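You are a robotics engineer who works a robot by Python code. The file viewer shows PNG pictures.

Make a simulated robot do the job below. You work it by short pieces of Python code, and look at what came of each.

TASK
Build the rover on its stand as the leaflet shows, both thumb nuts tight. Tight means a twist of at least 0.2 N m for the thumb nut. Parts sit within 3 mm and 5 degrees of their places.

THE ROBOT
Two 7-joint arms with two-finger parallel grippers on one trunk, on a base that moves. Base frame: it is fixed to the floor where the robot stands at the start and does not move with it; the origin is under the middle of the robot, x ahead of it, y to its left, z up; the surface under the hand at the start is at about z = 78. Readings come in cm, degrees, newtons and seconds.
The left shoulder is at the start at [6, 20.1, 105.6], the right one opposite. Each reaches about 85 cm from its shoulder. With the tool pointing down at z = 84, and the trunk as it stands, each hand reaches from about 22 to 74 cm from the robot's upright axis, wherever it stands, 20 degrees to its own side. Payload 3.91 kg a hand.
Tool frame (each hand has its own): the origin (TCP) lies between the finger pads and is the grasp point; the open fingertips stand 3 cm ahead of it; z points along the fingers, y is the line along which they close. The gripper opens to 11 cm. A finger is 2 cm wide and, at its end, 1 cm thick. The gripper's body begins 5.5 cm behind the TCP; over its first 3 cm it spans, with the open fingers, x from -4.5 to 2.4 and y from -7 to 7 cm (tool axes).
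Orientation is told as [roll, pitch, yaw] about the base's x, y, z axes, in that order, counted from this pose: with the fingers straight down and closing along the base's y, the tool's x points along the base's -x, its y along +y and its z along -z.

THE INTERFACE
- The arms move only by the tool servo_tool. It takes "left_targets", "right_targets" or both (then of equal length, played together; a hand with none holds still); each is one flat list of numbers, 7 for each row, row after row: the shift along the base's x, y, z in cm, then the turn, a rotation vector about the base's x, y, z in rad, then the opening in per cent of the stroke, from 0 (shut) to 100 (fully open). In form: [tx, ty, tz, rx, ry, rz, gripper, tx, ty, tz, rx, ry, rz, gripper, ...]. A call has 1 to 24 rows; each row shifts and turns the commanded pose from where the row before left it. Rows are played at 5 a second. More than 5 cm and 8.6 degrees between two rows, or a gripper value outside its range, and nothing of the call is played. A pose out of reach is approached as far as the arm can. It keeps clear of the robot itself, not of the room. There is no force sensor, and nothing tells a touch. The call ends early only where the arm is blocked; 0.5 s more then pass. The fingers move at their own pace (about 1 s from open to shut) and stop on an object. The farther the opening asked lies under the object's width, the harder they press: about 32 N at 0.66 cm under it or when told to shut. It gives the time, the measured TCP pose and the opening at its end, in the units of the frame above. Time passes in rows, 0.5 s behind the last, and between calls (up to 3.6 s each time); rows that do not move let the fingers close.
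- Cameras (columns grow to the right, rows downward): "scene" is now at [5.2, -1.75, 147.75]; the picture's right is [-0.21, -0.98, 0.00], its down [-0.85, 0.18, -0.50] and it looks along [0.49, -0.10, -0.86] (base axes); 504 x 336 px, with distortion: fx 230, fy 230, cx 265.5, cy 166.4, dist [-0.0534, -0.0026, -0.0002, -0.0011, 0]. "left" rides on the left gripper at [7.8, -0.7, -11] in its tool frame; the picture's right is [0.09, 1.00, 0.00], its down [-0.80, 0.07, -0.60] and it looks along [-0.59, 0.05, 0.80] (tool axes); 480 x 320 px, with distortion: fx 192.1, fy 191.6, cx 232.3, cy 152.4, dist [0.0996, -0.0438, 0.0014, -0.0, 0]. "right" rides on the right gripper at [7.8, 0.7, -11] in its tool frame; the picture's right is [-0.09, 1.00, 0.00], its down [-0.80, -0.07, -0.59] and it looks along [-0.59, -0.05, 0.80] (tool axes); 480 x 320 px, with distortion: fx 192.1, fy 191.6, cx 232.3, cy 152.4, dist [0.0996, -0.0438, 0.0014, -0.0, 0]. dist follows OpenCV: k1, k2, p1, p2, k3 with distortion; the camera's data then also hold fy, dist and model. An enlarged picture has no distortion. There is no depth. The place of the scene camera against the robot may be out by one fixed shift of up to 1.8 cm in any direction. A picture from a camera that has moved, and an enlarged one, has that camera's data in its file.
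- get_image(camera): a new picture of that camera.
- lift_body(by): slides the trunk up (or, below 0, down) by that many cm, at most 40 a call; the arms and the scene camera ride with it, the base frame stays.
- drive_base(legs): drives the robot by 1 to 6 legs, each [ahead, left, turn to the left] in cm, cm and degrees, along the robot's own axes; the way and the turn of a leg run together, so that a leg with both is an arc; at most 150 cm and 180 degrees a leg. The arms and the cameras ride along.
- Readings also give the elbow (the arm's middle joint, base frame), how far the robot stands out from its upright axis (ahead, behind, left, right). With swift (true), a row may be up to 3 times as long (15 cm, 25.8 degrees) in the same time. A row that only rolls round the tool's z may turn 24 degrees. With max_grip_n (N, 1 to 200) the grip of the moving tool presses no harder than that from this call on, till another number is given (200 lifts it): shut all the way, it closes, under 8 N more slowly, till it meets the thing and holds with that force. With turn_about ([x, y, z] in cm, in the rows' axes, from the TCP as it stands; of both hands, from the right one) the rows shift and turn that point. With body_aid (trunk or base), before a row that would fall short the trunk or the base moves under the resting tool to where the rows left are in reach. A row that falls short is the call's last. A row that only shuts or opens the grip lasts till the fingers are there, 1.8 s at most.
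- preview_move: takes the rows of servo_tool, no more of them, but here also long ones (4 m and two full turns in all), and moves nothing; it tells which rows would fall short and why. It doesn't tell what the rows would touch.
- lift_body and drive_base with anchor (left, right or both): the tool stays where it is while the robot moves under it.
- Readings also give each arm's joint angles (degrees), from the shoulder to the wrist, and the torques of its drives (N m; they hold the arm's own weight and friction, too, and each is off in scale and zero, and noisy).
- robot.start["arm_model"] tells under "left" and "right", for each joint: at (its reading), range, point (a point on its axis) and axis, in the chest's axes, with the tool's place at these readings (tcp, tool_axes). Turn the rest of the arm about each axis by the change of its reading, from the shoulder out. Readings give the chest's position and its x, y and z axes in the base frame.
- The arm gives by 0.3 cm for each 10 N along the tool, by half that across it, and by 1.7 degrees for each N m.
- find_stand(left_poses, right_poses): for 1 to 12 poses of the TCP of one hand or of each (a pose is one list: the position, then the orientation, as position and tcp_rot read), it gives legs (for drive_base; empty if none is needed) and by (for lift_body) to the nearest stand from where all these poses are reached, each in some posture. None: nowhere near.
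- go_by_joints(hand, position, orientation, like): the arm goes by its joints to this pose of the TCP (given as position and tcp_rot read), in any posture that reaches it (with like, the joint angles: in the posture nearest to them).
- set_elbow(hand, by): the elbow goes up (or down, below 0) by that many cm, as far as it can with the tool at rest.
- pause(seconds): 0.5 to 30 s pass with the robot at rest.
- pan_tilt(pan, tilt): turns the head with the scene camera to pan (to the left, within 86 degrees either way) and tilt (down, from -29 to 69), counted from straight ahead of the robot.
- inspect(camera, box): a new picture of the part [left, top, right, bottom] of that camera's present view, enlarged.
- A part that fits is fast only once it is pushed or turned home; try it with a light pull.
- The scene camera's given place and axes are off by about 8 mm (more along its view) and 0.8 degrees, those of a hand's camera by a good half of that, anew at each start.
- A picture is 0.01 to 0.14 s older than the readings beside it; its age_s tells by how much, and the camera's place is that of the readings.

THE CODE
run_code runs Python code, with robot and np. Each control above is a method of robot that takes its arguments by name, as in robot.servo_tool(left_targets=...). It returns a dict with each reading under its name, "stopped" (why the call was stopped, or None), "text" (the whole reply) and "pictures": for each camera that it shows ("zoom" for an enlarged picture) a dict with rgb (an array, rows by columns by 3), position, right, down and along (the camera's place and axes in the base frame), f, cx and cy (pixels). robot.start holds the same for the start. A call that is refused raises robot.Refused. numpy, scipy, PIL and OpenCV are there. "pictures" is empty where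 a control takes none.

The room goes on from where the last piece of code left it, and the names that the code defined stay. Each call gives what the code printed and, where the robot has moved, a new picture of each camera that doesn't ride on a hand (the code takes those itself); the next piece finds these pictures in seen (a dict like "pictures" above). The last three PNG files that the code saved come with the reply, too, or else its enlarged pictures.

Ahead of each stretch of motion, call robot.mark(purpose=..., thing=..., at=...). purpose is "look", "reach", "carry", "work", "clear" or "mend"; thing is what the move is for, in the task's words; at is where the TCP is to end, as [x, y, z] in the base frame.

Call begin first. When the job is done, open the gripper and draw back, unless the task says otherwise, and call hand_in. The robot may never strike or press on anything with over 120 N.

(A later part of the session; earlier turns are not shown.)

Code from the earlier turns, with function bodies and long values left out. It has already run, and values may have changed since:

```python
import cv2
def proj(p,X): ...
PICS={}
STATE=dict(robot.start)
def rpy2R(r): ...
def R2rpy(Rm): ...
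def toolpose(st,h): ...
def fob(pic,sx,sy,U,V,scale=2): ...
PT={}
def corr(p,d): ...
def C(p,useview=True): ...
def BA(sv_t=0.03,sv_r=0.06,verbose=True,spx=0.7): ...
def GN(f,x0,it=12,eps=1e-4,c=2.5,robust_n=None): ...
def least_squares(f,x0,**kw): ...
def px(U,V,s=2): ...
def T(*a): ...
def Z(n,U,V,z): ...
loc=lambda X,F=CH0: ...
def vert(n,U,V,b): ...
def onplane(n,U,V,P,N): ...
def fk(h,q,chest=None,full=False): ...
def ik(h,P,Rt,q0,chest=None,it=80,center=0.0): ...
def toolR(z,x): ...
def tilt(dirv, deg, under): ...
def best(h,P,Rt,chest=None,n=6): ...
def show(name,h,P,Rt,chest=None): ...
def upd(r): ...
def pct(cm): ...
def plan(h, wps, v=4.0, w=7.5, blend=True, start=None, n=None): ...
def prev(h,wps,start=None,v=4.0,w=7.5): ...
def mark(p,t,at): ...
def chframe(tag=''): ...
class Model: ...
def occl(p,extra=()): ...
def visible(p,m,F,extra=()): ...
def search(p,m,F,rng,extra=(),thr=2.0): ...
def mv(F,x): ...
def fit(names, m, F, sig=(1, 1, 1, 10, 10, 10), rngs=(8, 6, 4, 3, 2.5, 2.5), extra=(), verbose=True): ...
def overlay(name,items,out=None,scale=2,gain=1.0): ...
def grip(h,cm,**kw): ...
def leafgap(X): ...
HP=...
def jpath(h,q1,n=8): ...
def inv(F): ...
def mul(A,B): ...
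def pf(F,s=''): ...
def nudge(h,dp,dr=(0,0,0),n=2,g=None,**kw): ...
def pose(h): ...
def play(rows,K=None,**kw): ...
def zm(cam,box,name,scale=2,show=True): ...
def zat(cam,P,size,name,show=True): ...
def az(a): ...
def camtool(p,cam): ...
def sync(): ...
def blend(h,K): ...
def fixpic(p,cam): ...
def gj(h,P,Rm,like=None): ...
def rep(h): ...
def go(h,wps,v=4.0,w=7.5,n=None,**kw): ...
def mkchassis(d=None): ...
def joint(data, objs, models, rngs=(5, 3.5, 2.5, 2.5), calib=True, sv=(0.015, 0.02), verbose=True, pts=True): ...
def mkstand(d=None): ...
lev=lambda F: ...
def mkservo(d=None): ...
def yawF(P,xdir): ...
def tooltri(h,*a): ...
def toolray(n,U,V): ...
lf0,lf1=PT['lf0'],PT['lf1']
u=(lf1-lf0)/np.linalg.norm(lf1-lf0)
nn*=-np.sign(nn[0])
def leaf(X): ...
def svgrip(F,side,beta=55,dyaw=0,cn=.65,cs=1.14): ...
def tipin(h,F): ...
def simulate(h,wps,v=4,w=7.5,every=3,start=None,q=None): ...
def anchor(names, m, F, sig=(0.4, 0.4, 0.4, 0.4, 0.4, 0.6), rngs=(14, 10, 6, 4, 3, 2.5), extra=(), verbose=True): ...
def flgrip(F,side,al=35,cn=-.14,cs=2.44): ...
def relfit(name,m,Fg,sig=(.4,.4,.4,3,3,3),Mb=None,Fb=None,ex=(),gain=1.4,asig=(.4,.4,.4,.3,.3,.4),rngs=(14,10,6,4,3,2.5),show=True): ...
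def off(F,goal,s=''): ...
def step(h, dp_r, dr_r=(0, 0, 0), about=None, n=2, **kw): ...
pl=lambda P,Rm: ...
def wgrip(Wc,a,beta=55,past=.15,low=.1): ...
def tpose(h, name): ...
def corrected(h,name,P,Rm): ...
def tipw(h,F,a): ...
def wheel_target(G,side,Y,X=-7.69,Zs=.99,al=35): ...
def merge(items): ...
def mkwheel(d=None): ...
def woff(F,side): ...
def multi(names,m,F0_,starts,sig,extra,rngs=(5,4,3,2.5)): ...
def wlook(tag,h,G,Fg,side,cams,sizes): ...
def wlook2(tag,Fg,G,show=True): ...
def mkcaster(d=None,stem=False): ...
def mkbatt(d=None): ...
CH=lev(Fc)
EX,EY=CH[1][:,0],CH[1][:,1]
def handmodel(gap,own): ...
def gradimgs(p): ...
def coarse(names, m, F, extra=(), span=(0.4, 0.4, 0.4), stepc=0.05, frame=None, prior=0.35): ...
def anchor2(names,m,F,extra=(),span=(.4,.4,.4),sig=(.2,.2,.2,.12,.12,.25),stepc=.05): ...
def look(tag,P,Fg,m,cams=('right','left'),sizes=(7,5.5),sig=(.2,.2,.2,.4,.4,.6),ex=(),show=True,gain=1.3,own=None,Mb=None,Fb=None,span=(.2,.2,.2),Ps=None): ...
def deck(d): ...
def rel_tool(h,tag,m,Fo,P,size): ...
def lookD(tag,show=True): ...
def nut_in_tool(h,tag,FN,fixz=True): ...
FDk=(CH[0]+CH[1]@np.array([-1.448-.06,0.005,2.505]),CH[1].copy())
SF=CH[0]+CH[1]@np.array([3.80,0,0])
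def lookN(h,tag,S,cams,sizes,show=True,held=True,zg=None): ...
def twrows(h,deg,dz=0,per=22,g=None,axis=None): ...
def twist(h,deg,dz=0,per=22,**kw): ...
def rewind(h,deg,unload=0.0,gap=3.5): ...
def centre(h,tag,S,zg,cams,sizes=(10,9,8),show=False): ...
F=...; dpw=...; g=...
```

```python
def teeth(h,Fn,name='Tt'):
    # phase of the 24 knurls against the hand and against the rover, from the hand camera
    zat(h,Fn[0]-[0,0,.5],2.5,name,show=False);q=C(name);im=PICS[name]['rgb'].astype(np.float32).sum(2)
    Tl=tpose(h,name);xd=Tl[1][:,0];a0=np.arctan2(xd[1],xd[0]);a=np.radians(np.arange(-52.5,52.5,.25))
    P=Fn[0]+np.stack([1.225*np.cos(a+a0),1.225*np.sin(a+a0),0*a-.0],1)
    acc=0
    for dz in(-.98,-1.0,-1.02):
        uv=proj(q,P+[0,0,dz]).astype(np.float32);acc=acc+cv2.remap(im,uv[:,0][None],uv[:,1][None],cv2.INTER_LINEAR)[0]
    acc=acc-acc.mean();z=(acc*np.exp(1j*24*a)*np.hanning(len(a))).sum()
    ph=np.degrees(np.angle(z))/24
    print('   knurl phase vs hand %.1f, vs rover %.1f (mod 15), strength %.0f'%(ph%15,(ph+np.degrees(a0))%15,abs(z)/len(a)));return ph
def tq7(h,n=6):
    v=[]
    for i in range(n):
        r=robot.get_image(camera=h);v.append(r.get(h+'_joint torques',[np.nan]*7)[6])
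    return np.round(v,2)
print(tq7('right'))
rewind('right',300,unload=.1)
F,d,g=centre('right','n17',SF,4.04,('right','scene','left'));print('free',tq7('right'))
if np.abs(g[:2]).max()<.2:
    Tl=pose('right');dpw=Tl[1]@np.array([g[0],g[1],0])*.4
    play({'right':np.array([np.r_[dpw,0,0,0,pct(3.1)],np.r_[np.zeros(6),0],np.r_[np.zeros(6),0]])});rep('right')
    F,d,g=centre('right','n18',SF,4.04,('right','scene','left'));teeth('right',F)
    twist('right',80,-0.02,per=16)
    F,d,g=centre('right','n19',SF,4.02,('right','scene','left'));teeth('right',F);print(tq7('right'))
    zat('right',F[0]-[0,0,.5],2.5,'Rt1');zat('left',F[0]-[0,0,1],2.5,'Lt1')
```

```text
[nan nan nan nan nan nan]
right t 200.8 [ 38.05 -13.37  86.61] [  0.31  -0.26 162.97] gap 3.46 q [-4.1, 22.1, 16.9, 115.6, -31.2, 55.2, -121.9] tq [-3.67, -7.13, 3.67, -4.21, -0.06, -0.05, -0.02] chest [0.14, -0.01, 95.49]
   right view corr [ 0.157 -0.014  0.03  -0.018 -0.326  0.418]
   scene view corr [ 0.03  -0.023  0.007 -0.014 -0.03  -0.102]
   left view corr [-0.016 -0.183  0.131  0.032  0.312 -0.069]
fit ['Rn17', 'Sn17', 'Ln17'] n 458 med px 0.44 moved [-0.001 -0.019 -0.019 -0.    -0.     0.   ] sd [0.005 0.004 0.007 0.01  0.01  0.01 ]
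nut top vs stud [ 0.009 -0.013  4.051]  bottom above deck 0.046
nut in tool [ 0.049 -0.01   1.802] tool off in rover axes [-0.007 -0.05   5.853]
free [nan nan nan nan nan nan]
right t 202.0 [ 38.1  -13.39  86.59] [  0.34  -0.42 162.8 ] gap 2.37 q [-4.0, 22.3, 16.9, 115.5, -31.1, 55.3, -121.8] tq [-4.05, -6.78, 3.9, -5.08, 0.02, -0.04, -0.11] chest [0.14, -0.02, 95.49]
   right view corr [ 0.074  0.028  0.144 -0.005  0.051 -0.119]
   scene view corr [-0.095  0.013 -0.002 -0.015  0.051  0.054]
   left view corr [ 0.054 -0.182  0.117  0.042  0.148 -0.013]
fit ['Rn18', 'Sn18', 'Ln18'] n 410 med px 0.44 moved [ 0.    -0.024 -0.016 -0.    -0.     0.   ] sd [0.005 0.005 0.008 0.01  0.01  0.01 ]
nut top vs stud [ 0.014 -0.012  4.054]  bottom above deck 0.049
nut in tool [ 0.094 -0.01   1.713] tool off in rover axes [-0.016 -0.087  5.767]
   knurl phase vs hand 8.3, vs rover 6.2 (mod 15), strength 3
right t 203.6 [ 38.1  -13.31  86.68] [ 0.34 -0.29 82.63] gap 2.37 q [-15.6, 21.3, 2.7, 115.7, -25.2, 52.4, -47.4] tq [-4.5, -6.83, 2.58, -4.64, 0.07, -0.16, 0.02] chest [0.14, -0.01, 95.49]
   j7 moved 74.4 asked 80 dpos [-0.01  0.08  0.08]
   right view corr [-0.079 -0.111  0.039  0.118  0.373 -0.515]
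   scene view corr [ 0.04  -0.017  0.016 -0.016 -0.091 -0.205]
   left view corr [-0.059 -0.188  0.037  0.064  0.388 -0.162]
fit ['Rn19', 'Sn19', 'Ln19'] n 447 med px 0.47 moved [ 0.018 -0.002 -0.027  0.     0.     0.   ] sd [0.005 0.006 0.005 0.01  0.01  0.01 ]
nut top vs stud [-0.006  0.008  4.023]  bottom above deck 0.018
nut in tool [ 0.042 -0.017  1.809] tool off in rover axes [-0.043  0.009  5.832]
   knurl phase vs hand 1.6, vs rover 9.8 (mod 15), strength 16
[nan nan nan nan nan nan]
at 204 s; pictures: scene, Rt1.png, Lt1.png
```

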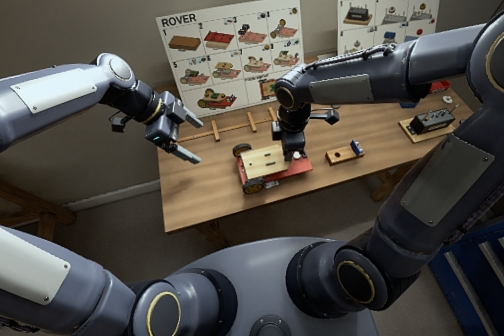

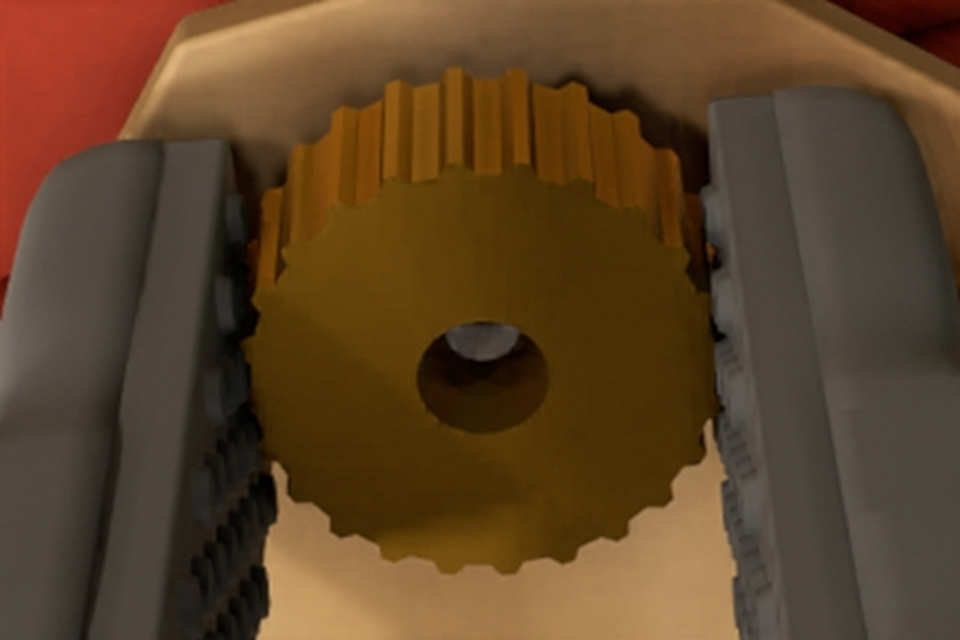

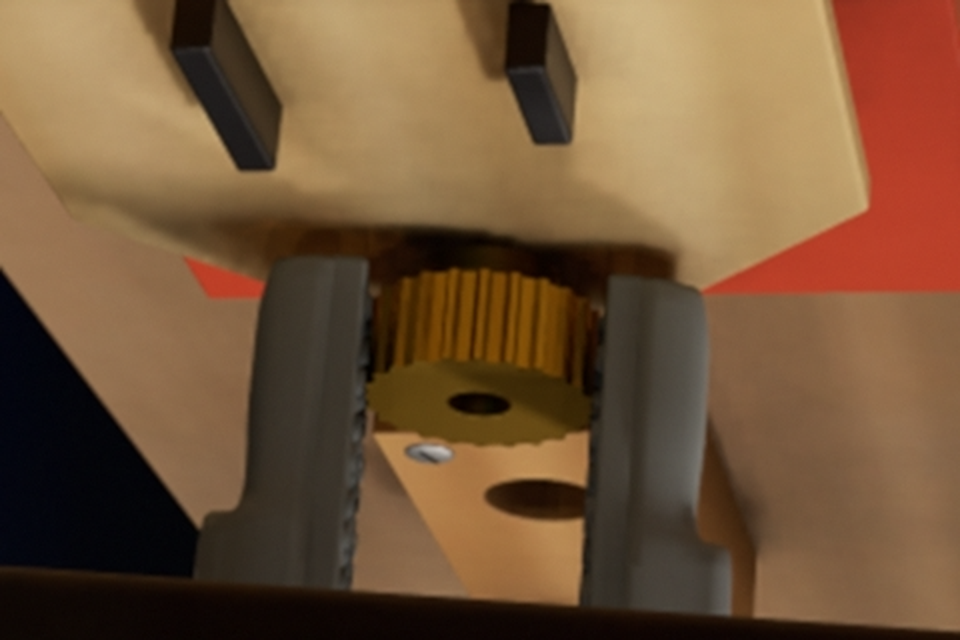

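```python
twist('right',45,-0.01,per=12)
F,d,g=centre('right','n20',SF,4.01,('right','scene','left'))
zat('right',F[0]-[0,0,.5],2.5,'Rt1');zat('left',F[0]-[0,0,1],2.5,'Lt1')
```

```text
right t 204.7 [ 38.06 -13.37  86.66] [ 0.17 -0.32 37.93] gap 2.37 q [-22.5, 21.3, -5.4, 115.9, -22.0, 51.0, -5.6] tq [-4.76, -5.83, 3.05, -4.34, 0.31, 0.19, 0.13] chest [0.15, -0.02, 95.49]
   j7 moved 41.8 asked 45 dpos [-0.04 -0.06 -0.01]
   right view corr [-0.023 -0.099  0.135 -0.12   0.069 -0.776]
   scene view corr [ 0.124 -0.003  0.017 -0.015 -0.147 -0.306]
   left view corr [-0.164 -0.163  0.025  0.086  0.544 -0.204]
fit ['Rn20', 'Sn20', 'Ln20'] n 395 med px 0.49 moved [-0.001 -0.013  0.019  0.    -0.     0.   ] sd [0.005 0.005 0.006 0.01  0.01  0.01 ]
nut top vs stud [ 0.003 -0.012  4.019]  bottom above deck 0.014
nut in tool [ 0.091 -0.034  1.763] tool off in rover axes [-0.075  0.031  5.782]
at 205 s; pictures: scene, Rt1.png, Lt1.png
```

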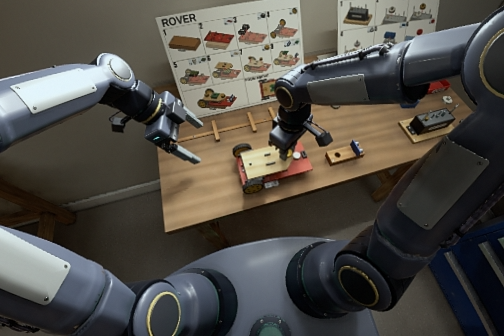

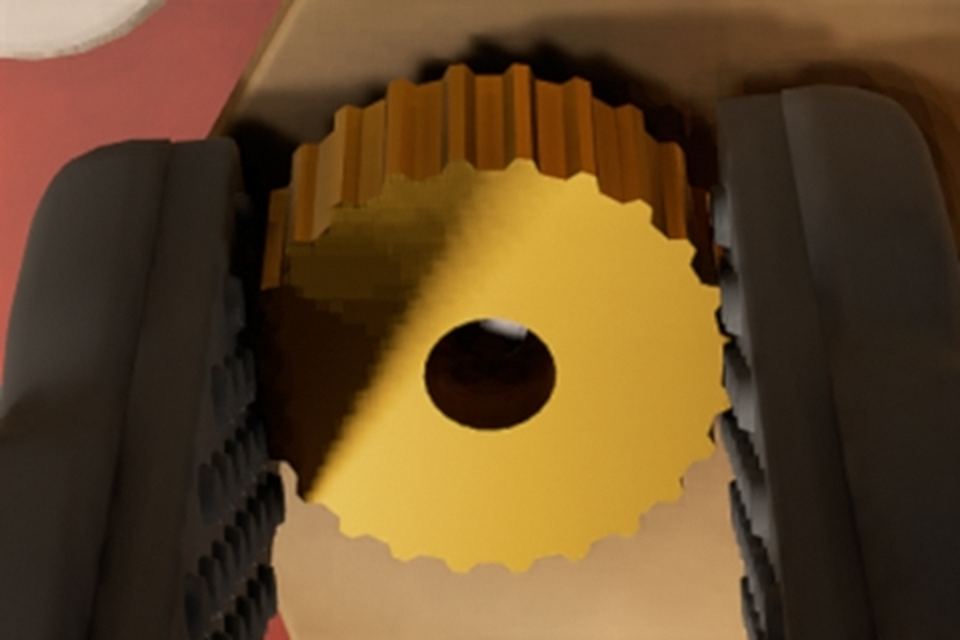

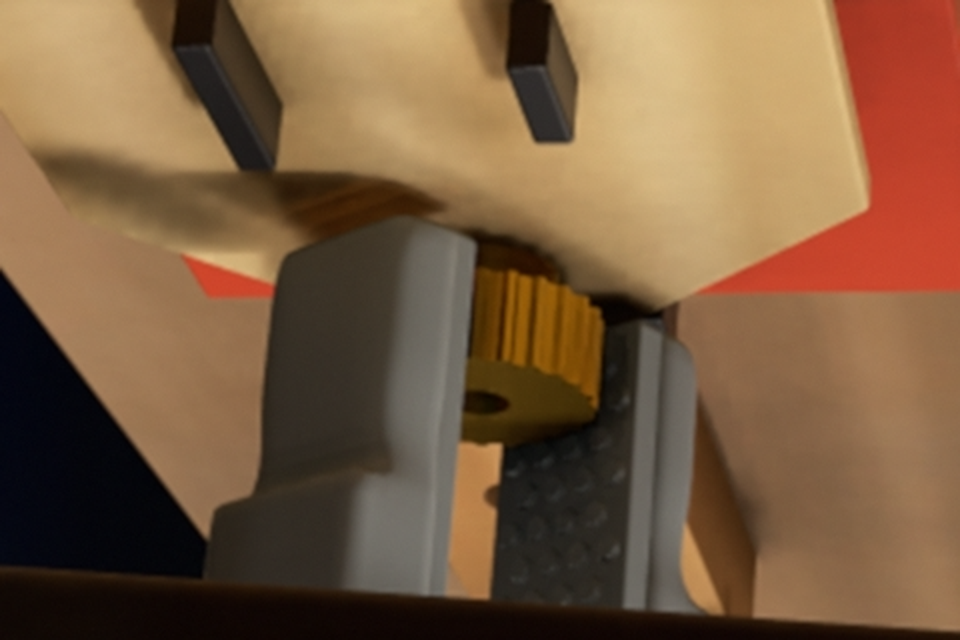

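```python
twist('right',20,0,per=7)
zat('right',F[0]-[0,0,.5],2.5,'Rt1');zat('left',F[0]-[0,0,1],2.5,'Lt1')
```

```text
right t 205.8 [ 38.2  -13.4   86.63] [ 0.23  0.06 18.14] gap 2.37 q [-25.5, 21.5, -9.2, 115.7, -20.3, 50.8, 12.6] tq [-3.87, -6.23, 1.65, -4.6, 0.06, 0.35, 0.16] chest [0.15, 0.0, 95.49]
   j7 moved 18.2 asked 20 dpos [ 0.14 -0.03 -0.03]
at 206 s; pictures: scene, Rt1.png, Lt1.png
```

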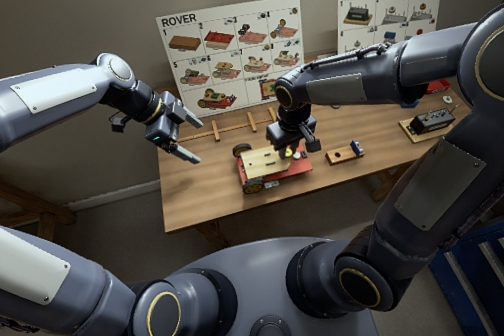

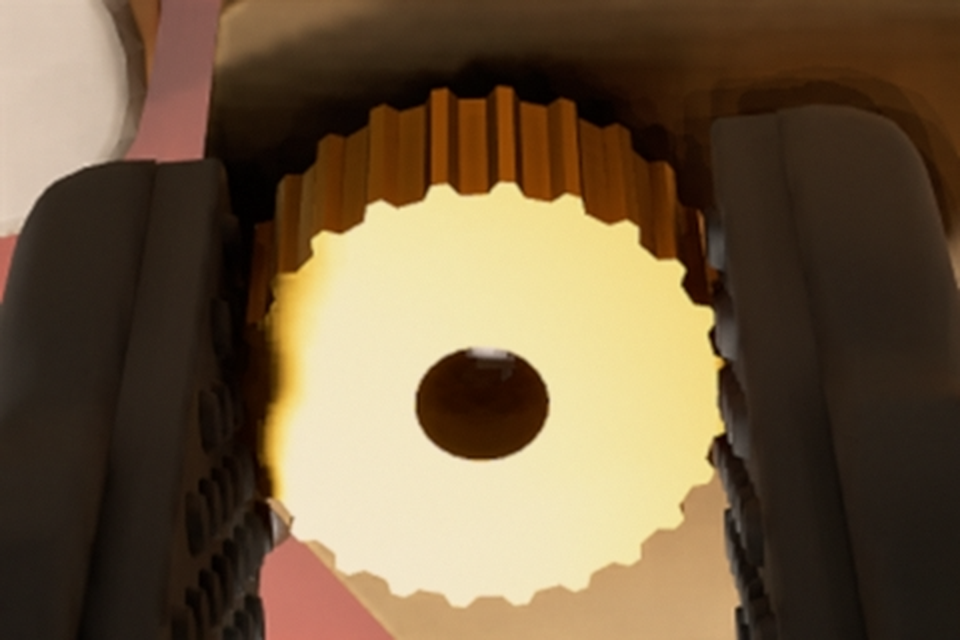

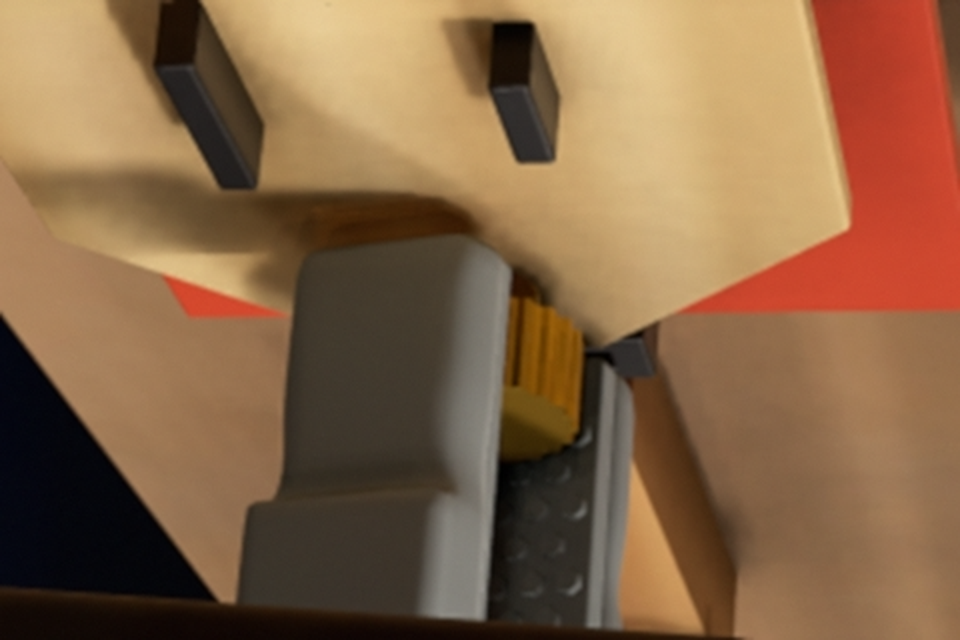

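```python
twist('right',20,0,per=7)
zat('right',F[0]-[0,0,.5],2.5,'Rt1')
```

```text
right t 206.8 [ 38.13 -13.39  86.66] [ 0.08  0.09 -1.8 ] gap 2.37 q [-28.8, 21.8, -13.1, 115.7, -18.7, 50.4, 31.1] tq [-4.76, -5.72, 2.26, -4.97, 0.35, 0.08, 0.23] chest [0.14, -0.02, 95.49]
   j7 moved 18.5 asked 20 dpos [-0.07  0.01  0.03]
at 207 s; pictures: scene, Rt1.png
```

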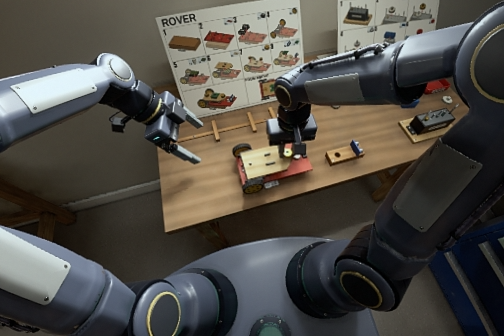

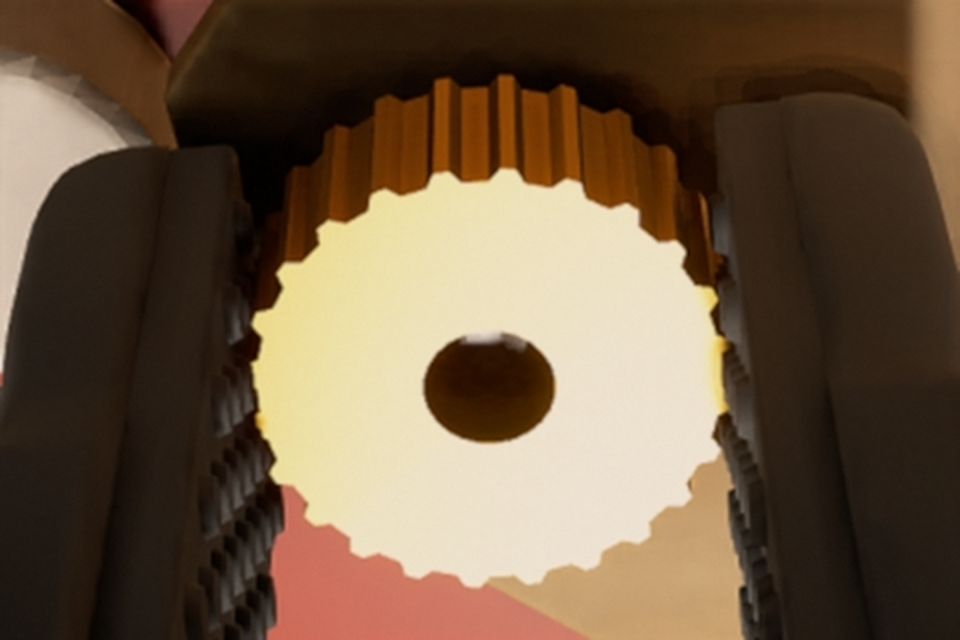

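```python
def tq(h,n=3):
    v=[STATE[h+'_joint torques'][6]]
    for i in range(n): upd(robot.pause(seconds=.5));v.append(STATE[h+'_joint torques'][6])
    print('   j7 torque',v,round(float(np.mean(v)),3));return np.mean(v)
twist('right',8,0,per=4)
zat('right',F[0]-[0,0,.5],2.5,'Rt1');tq('right')
```

```text
right t 207.5 [ 38.1  -13.41  86.51] [ 0.15 -0.33 -9.95] gap 2.38 q [-30.5, 21.6, -14.8, 116.2, -18.4, 49.6, 39.0] tq [-3.96, -5.46, 1.29, -2.72, 0.25, 0.62, 0.2] chest [0.16, 0.0, 95.49]
   j7 moved 7.9 asked 8 dpos [-0.03 -0.02 -0.14]
   j7 torque [0.2, 0.16, 0.11, 0.07] 0.135
at 209 s; pictures: scene, Rt1.png
```

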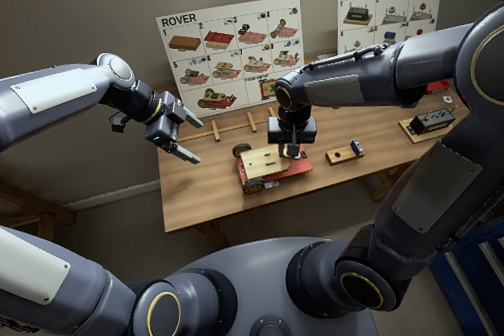

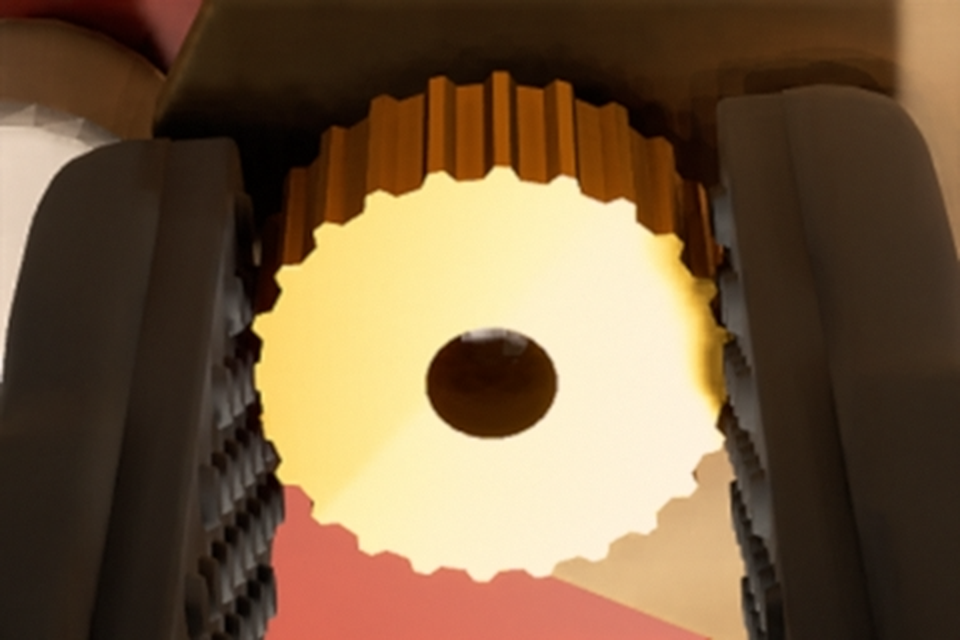

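```python
play({'right':np.array([np.r_[np.zeros(6),0]])},max_grip_n=200);rep('right')
zat('right',F[0]-[0,0,.5],2.5,'Rt0')
twist('right',25,0,per=9)
zat('right',F[0]-[0,0,.5],2.5,'Rt1')
```

```text
right t 209.6 [ 38.02 -13.47  86.54] [  0.12  -0.19 -10.34] gap 2.34 q [-30.4, 21.6, -14.8, 116.1, -18.2, 49.8, 39.1] tq [-3.57, -5.17, 1.68, -3.07, 0.2, 0.72, 0.02] chest [0.16, 0.0, 95.49]
right t 210.6 [ 38.12 -13.37  86.62] [  0.09  -0.33 -34.83] gap 2.34 q [-34.7, 22.2, -19.9, 116.1, -16.0, 49.2, 61.7] tq [-4.41, -4.61, 1.63, -4.15, 0.45, 0.15, 0.29] chest [0.13, -0.01, 95.49]
   j7 moved 22.6 asked 25 dpos [0.1  0.1  0.08]
at 211 s; pictures: scene, Rt0.png, Rt1.png
```

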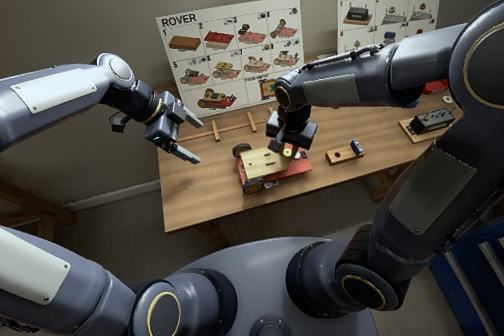

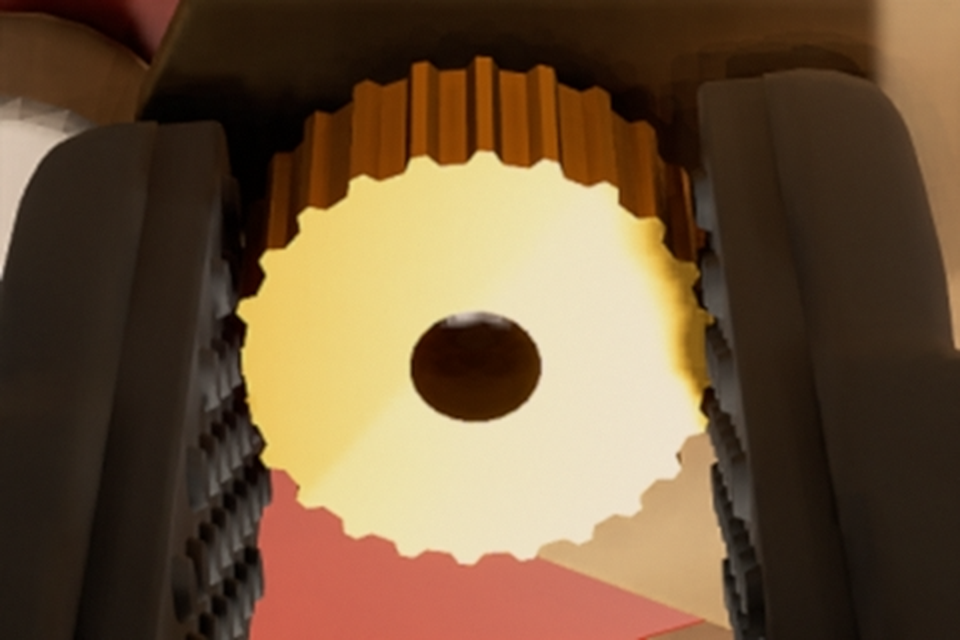

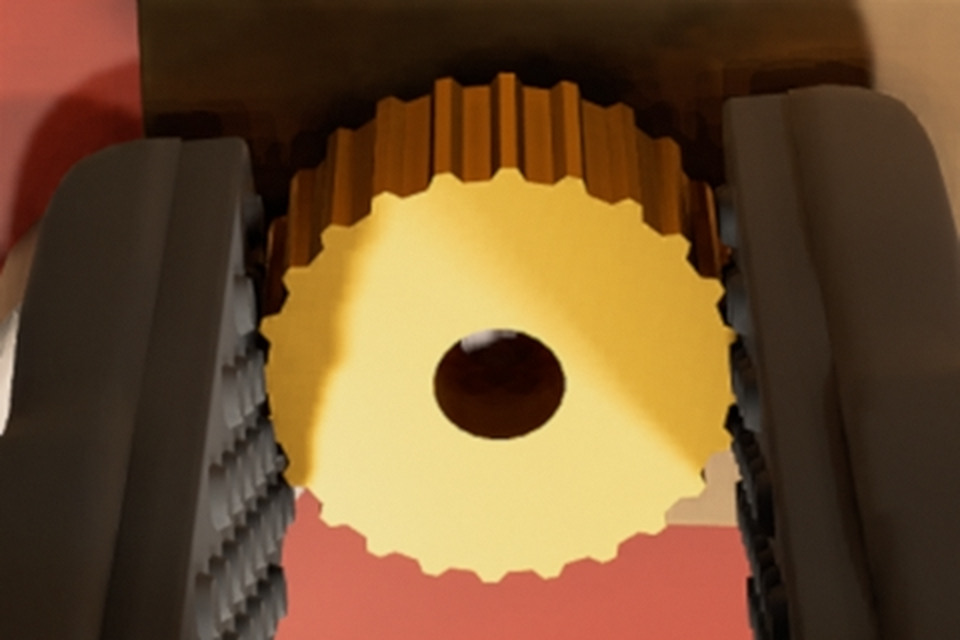

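```python
twist('right',20,0,per=8)
zat('right',F[0]-[0,0,.5],2.5,'Rt1')
F,d,g=centre('right','n21',SF,4.0,('right','scene','left'))
zat('scene',CH[0]+[0,0,1],13,'Sall')
```

```text
right t 211.5 [ 38.14 -13.27  86.53] [ -0.05  -0.41 -54.54] gap 2.34 q [-38.3, 22.9, -24.1, 116.0, -14.0, 49.0, 79.7] tq [-4.2, -4.58, 1.34, -4.52, 0.44, -0.06, 0.35] chest [0.13, -0.01, 95.5]
   j7 moved 18.0 asked 20 dpos [ 0.02  0.11 -0.1 ]
   right view corr [-0.319 -0.013  0.116 -0.218  0.589 -0.702]
   scene view corr [ 0.202  0.01  -0.001 -0.001 -0.191 -0.37 ]
   left view corr [-0.257 -0.138  0.06   0.077  0.677 -0.184]
fit ['Rn21', 'Sn21', 'Ln21'] n 449 med px 0.47 moved [0.017 0.018 0.013 0.    0.    0.   ] sd [0.006 0.007 0.007 0.01  0.01  0.01 ]
nut top vs stud [ 0.014 -0.032  4.003]  bottom above deck -0.002
nut in tool [ 0.014 -0.019  1.727] tool off in rover axes [-0.001 -0.018  5.73 ]
at 211 s; pictures: scene, Rt1.png, Sall.png
```

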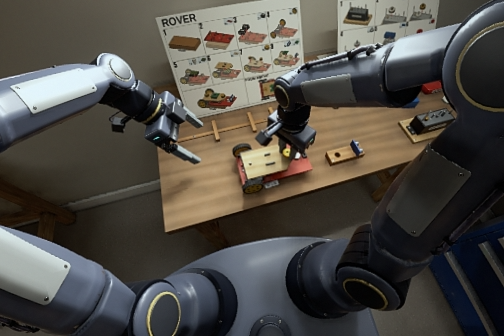

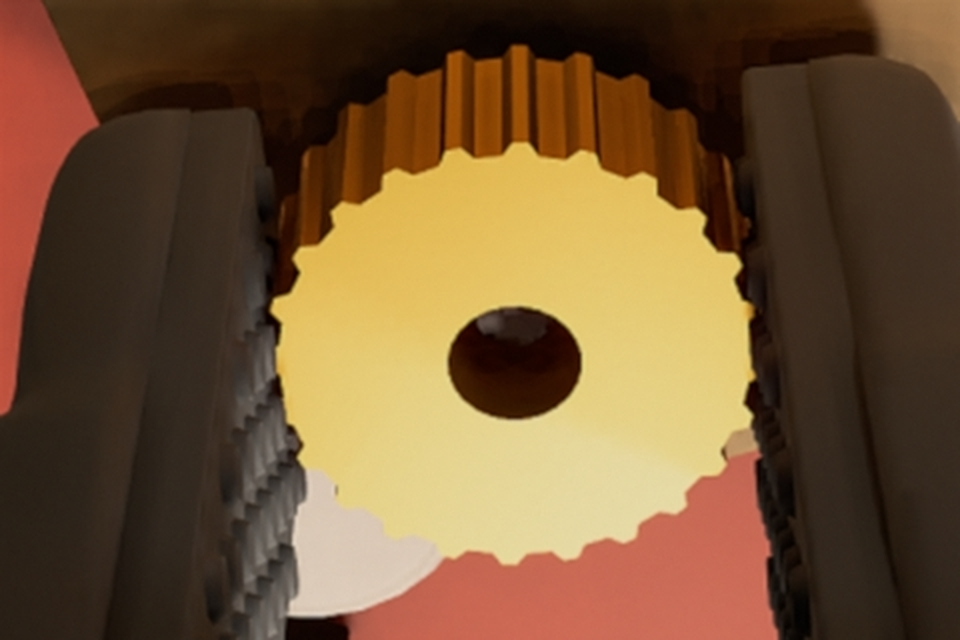

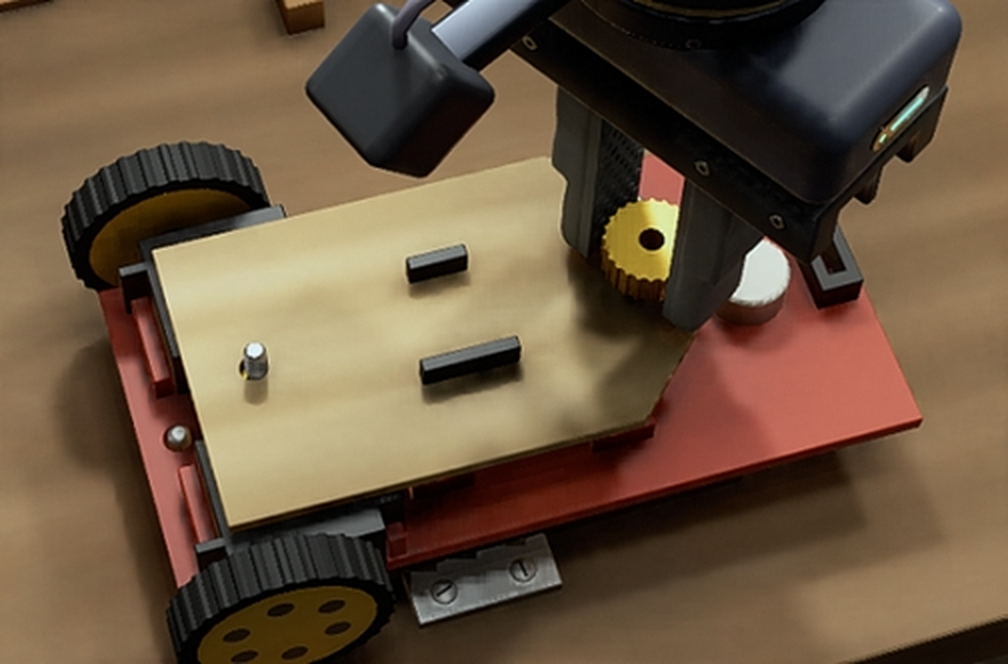

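```python
zat('scene',np.array([37.7,-35,81.5]),7,'Ss0')
zat('scene',np.array([65,20,79]),9,'Sa0')
show('sensor','right',np.array([37.7,-35,84.2]),rpy2R([0,0,-85]))
for y in(-60,-20,20): show('nutA','left',np.array([61.9,19.75,81.2]),rpy2R([0,0,y]))
print({k:v for k,v in PT.items() if not k.startswith('dk')})
for X in([61.9,19.75,79],[61.9,14,87],[66,13,90]): print(leaf(np.array(X)))
print(lf1,nn,u)
```

```text
sensor right [ 37.7 -35.   84.2] [  0.   0. -85.]
     [ 14.  15.  -6. 112. -24.  48.  81.] elbow [ 14. -33. 125.]
nutA left [61.9 19.8 81.2] [  0.   0. -60.]
     [  1.  56.   8.  60. -29.  68. -45.] elbow [ 34.  27. 113.]
     [-16.  58. -28.  60.   3.  65. -61.] elbow [ 34.  19. 115.]
nutA left [61.9 19.8 81.2] [  0.   0. -20.]
     [  0.  56.   5.  60. -27.  68.  -6.] elbow [ 34.  27. 113.]
     [-19.  60. -36.  60.  12.  66. -26.] elbow [ 34.  17. 115.]
nutA left [61.9 19.8 81.2] [ 0.  0. 20.]
     [-22.  63. -44.  60.  20.  67.  10.] elbow [ 34.  15. 114.]
     [  3.  56.  11.  60. -31.  69.  36.] elbow [ 34.  28. 113.]
{'bt_a': array([ 56.204, -51.855,  79.2  ]), 'bt_b': array([ 52.305, -56.084,  79.202]), 'bt_c': array([ 47.912, -51.926,  79.198]), 'bt_d': array([ 51.703, -47.673,  79.19 ]), 'cast': array([ 37.017, -28.888,  81.4  ]), 'ch_FL': array([59.642,  1.959, 79.93 ]), 'ch_FR': array([49.732,  0.987, 79.896]), 'ch_RL': array([57.691, 21.848, 79.941]), 'ch_RR': array([47.814, 20.886, 79.919]), 'ch_c': array([54.37 ,  4.65 , 79.939]), 'ch_hF': array([57.482,  6.95 , 79.942]), 'ch_hR': array([52.84 , 20.372, 79.954]), 'ch_sF': array([54.067,  7.64 , 83.476]), 'ch_sR': array([53.068, 18.077, 83.446]), 'hb_FL': array([ 39.841, -36.997,  80.149]), 'hb_FR': array([ 35.897, -37.35 ,  80.149]), 'hb_RL': array([ 38.771, -26.08 ,  80.146]), 'hb_RR': array([ 34.822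, -26.421,  80.157]), 'hb_s': array([ 35.585, -27.062,  80.18 ]), 'nutA': array([61.88 , 19.747, 79.542]), 'nutB': array([ 49.175, -16.448,  79.552]), 'pinF': array([ 41.452, -14.192,  81.312]), 'pinR': array([36.825, -0.793, 81.308]), 'pl_fF': array([43.439, -8.97 , 78.384]), 'pl_fR': array([43.05 , -5.01 , 78.373]), 'pl_nF': array([ 31.925, -10.069,  78.366]), 'pl_nR': array([31.538, -6.136, 78.373]), 'scF': array([32.505, -9.14 , 78.451]), 'scR': array([32.32 , -6.93 , 78.419]), 'st_FL': array([ 42.377, -14.857,  80.36 ]), 'st_FR': array([ 34.123, -15.657,  80.356]), 'st_RL': array([40.858,  0.589, 80.349]), 'st_RR': array([32.63 , -0.239, 80.353]), 'w1a': array([ 58.621, -23.139,  79.268]), 'w1b': array([ 58.106, -24.46 ,  79.264]), 'w1c': array([ 56.725, -24.662,  79.26 ]), 'w1d': array([ 55.83 , -23.58 ,  79.263]), 'w1e': array([ 56.339, -22.272,  79.27 ]), 'w1f': array([ 57.742, -22.055,  79.265]), 'bkRL': array([56.801, 15.307, 80.644]), 'bkRR': array([49.921, 14.626, 80.612]), 'fr_in_f': array([52.017, 15.43 , 80.819]), 'fr_out_f': array([49.4  , 15.156, 80.829]), 'lf0': array([60.643, 14.236, 78.593]), 'rr_in_f': array([51.557, 20.023, 80.823]), 'rr_out_f': array([48.96 , 19.764, 80.809]), 'c1_RL': array([41.65 ,  0.641, 80.921]), 'c1_RR': array([31.722, -0.317, 80.936]), 'c1_bkFL': array([ 41.408, -12.389,  81.621]), 'c1_bkFR': array([ 34.513, -13.016,  81.621]), 'c1_bkRL': array([40.749, -5.859, 81.598]), 'c1_bkRR': array([33.86 , -6.54 , 81.615]), 'c1_sR': array([37.005, -3.088, 84.444]), 'horn': array([ 63.048, -32.462,  79.042]), 'lf1': array([ 64.74 , -27.547,  78.576]), 'lg0': array([ 66.28 , -40.386,  78.583])}
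-1.3426798207961244
3.166674111101723
1.2330714290627909
[ 64.74  -27.547  78.576] [-0.86  -0.085  0.503] [ 0.098 -0.995 -0.   ]
at 211 s; pictures: Ss0.png, Sa0.png
```

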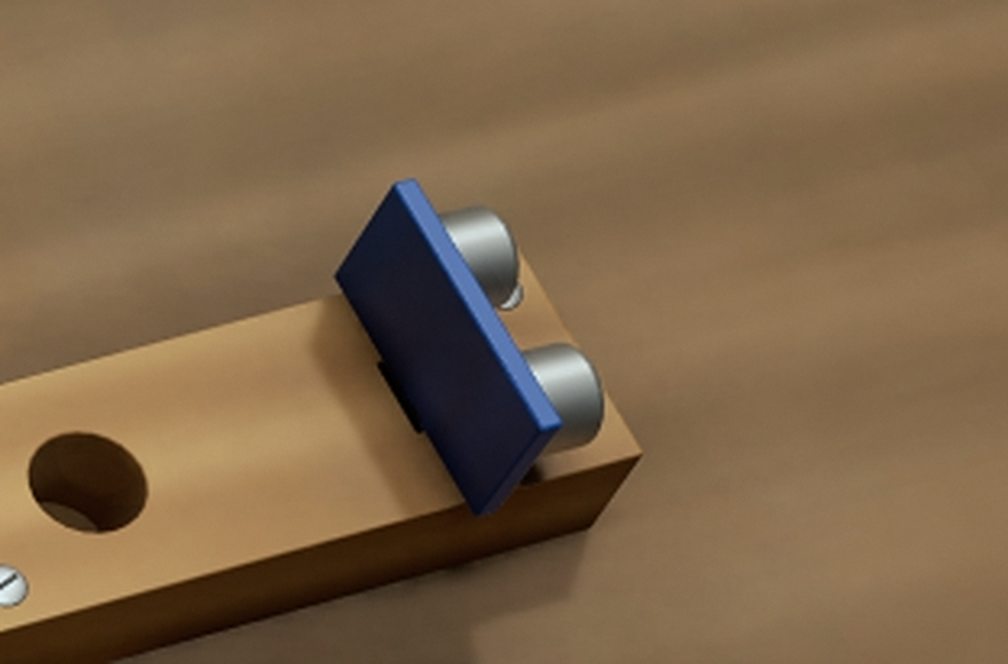

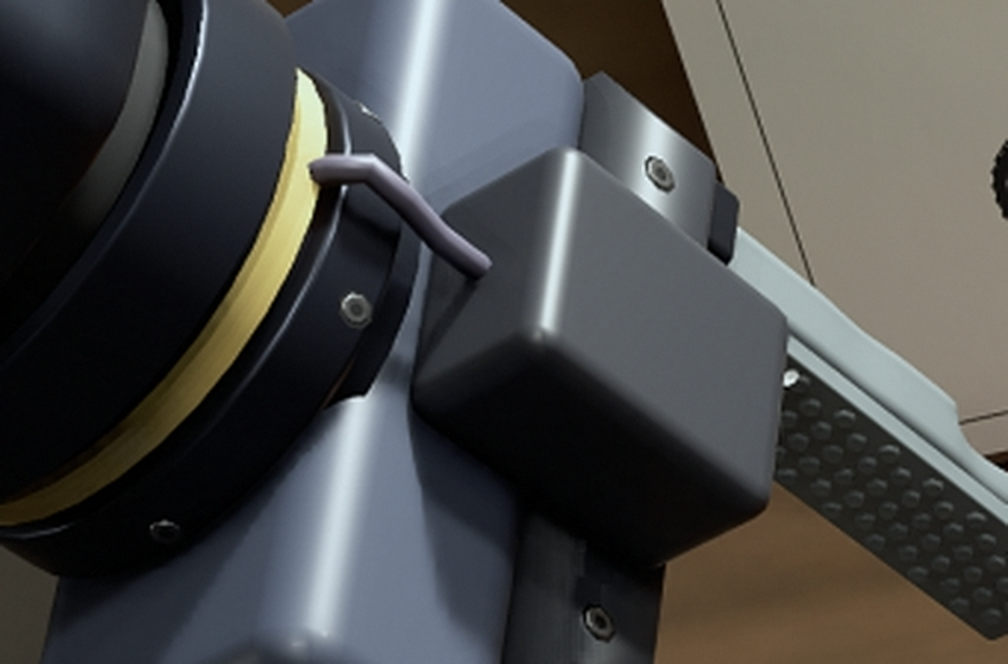

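```python
print(HP)
lf0=PT['lf0'];wv=np.cross(nn,u);wv*=np.sign(wv[2]);print(wv)
def leafd(W):
    d=np.atleast_2d(W)-lf0;a=d@u;b=d@wv;c=d@nn
    return np.sqrt((a-np.clip(a,0,42))**2+(b-np.clip(b,-.8,31))**2+(c-np.clip(c,-.6,0))**2)
def boxpts(lo,hi,s=.6):
    g=np.stack(np.meshgrid(*[np.linspace(l,h_,max(2,int((h_-l)/s)+1)) for l,h_ in zip(lo,hi)]),-1).reshape(-1,3);return g
aa=np.linspace(0,2*np.pi,40)
HAND=np.vstack([boxpts([-4.5,-7,-8.5],[2.4,7,-5.5]),boxpts([-4.8,-6,-14],[3.2,6,-8.5]),boxpts([6.2,-3,-14.5],[11,3,-9.5])]+[np.stack([5*np.cos(aa),5*np.sin(aa),0*aa+z],1) for z in np.arange(-28,-13,1.)])
def clr(P,Rt): return round(float(leafd(np.array(P)+HAND@Rt.T).min()),1)
for y in range(-120,150,15): print(y,'nut',clr([61.9,19.75,81.2],rpy2R([0,0,y])),'hover',clr([61.9,19.75,85],rpy2R([0,0,y])),'board',clr([68,21,81.2],rpy2R([0,0,y])))
for t in(0,10,15,20,25,30): print('tilt',t,clr([68,21,81.2],tilt(az(-85),t,True)),R2rpy(tilt(az(-85),t,True)).round())
zat('scene',np.array([62,14,85]),14,'Sa1')
```

```text
[[ -1.   -6.5   3. ]
 [ -1.    6.5   3. ]
 [  1.   -6.5   3. ]
 [  1.    6.5   3. ]
 [ -4.5  -7.   -5.5]
 [ -4.5  -7.  -11. ]
 [ -4.5   7.   -5.5]
 [ -4.5   7.  -11. ]
 [  2.4  -7.   -5.5]
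 [  2.4  -7.  -11. ]
 [  2.4   7.   -5.5]
 [  2.4   7.  -11. ]
 [  5.5  -3.   -9. ]
 [  5.5  -3.  -14. ]
 [  5.5   3.   -9. ]
 [  5.5   3.  -14. ]
 [ 10.5  -3.   -9. ]
 [ 10.5  -3.  -14. ]
 [ 10.5   3.   -9. ]
 [ 10.5   3.  -14. ]]
[0.501 0.049 0.864]
-120 nut 0.0 hover 0.3 board 0.0
-105 nut 0.0 hover 0.0 board 0.0
-90 nut 0.0 hover 0.2 board 1.0
-75 nut 1.3 hover 1.6 board 0.9
-60 nut 1.6 hover 2.4 board 0.0
-45 nut 1.4 hover 2.7 board 0.0
-30 nut 0.9 hover 2.5 board 0.0
-15 nut 0.1 hover 1.9 board 0.0
0 nut 0.0 hover 1.0 board 0.0
15 nut 0.0 hover 0.0 board 0.0
30 nut 0.0 hover 0.1 board 0.0
45 nut 0.0 hover 0.4 board 0.0
60 nut 0.0 hover 0.4 board 0.2
75 nut 0.3 hover 0.7 board 0.0
90 nut 1.6 hover 1.9 board 0.0
105 nut 0.4 hover 2.3 board 0.0
120 nut 0.0 hover 0.2 board 0.0
135 nut 0.0 hover 0.0 board 0.0
tilt 0 1.2 [  0.   0. -85.]
tilt 10 2.6 [  0. -10. -85.]
tilt 15 3.1 [ -0. -15. -85.]
tilt 20 3.7 [  0. -20. -85.]
tilt 25 4.3 [ -0. -25. -85.]
tilt 30 4.9 [  0. -30. -85.]
at 211 s; pictures: Sa1.png
```

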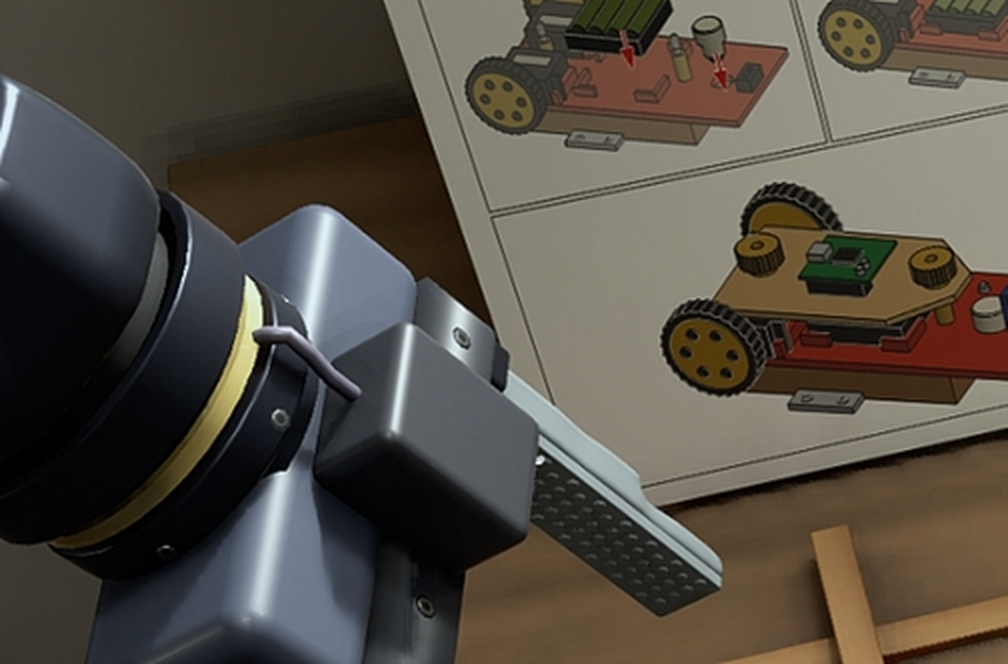

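```python
cs=np.array([Z('Ss0',U,V,82.6) for U,V in((397,182),(415,179),(562,425),(541,431))]);print(cs)
Ps=cs.mean(0);Rsn=rpy2R([0,0,-84.6])
mark('clear','thumb nut',pose('right')[0]+[0,0,3.5])
play({'right':np.array([np.r_[0,0,.12,0,0,0,0],np.r_[np.zeros(6),pct(3.6)]])});sync()
p,Rr=pose('right')
go('right',[(p+[0,0,2.6],Rr,3.8)],v=2)
mark('reach','sensor',Ps+[0,0,4.7])
go('right',[(p+[0,-4,3.6],rpy2R([0,0,-62]),4.5),(Ps+[0,4,6.5],rpy2R([0,0,-82]),6.2),(Ps+[0,0,4.8],Rsn,6.4)])
zat('right',Ps-[0,0,1],6,'Rs1');zat('scene',Ps-[0,0,0],7,'Ss1')
zat('left',FDk[0]+1.5*EX,8,'Lk2')
```

```text
[[ 39.959 -34.042  82.6  ]
 [ 39.96  -34.328  82.6  ]
 [ 35.404 -34.767  82.6  ]
 [ 35.365 -34.427  82.6  ]]
right t 213.6 [ 38.   -13.31  89.3 ] [  0.28  -0.01 -55.24] gap 3.74 q [-39.8, 19.4, -24.0, 114.0, -13.9, 54.5, 80.6] tq [-3.5, -4.62, 1.53, -4.82, 0.03, -0.04, -0.08] chest [0.13, 0.0, 95.49]
   err [ 0.024 -0.048 -0.03 ] [ 0.043 -0.078 -0.094]
right t 215.9 [ 37.65 -34.75  87.42] [ -0.08   0.04 -84.51] gap 6.76 q [-17.7, 13.3, -39.2, 111.3, -13.2, 52.0, 71.9] tq [-3.36, -4.71, 1.5, -4.93, 0.06, 0.09, -0.11] chest [0.13, -0.04, 95.49]
   err [ 0.02   0.362 -0.015] [-0.034 -0.087 -0.086]
at 216 s; pictures: scene, Rs1.png, Ss1.png, Lk2.png
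```

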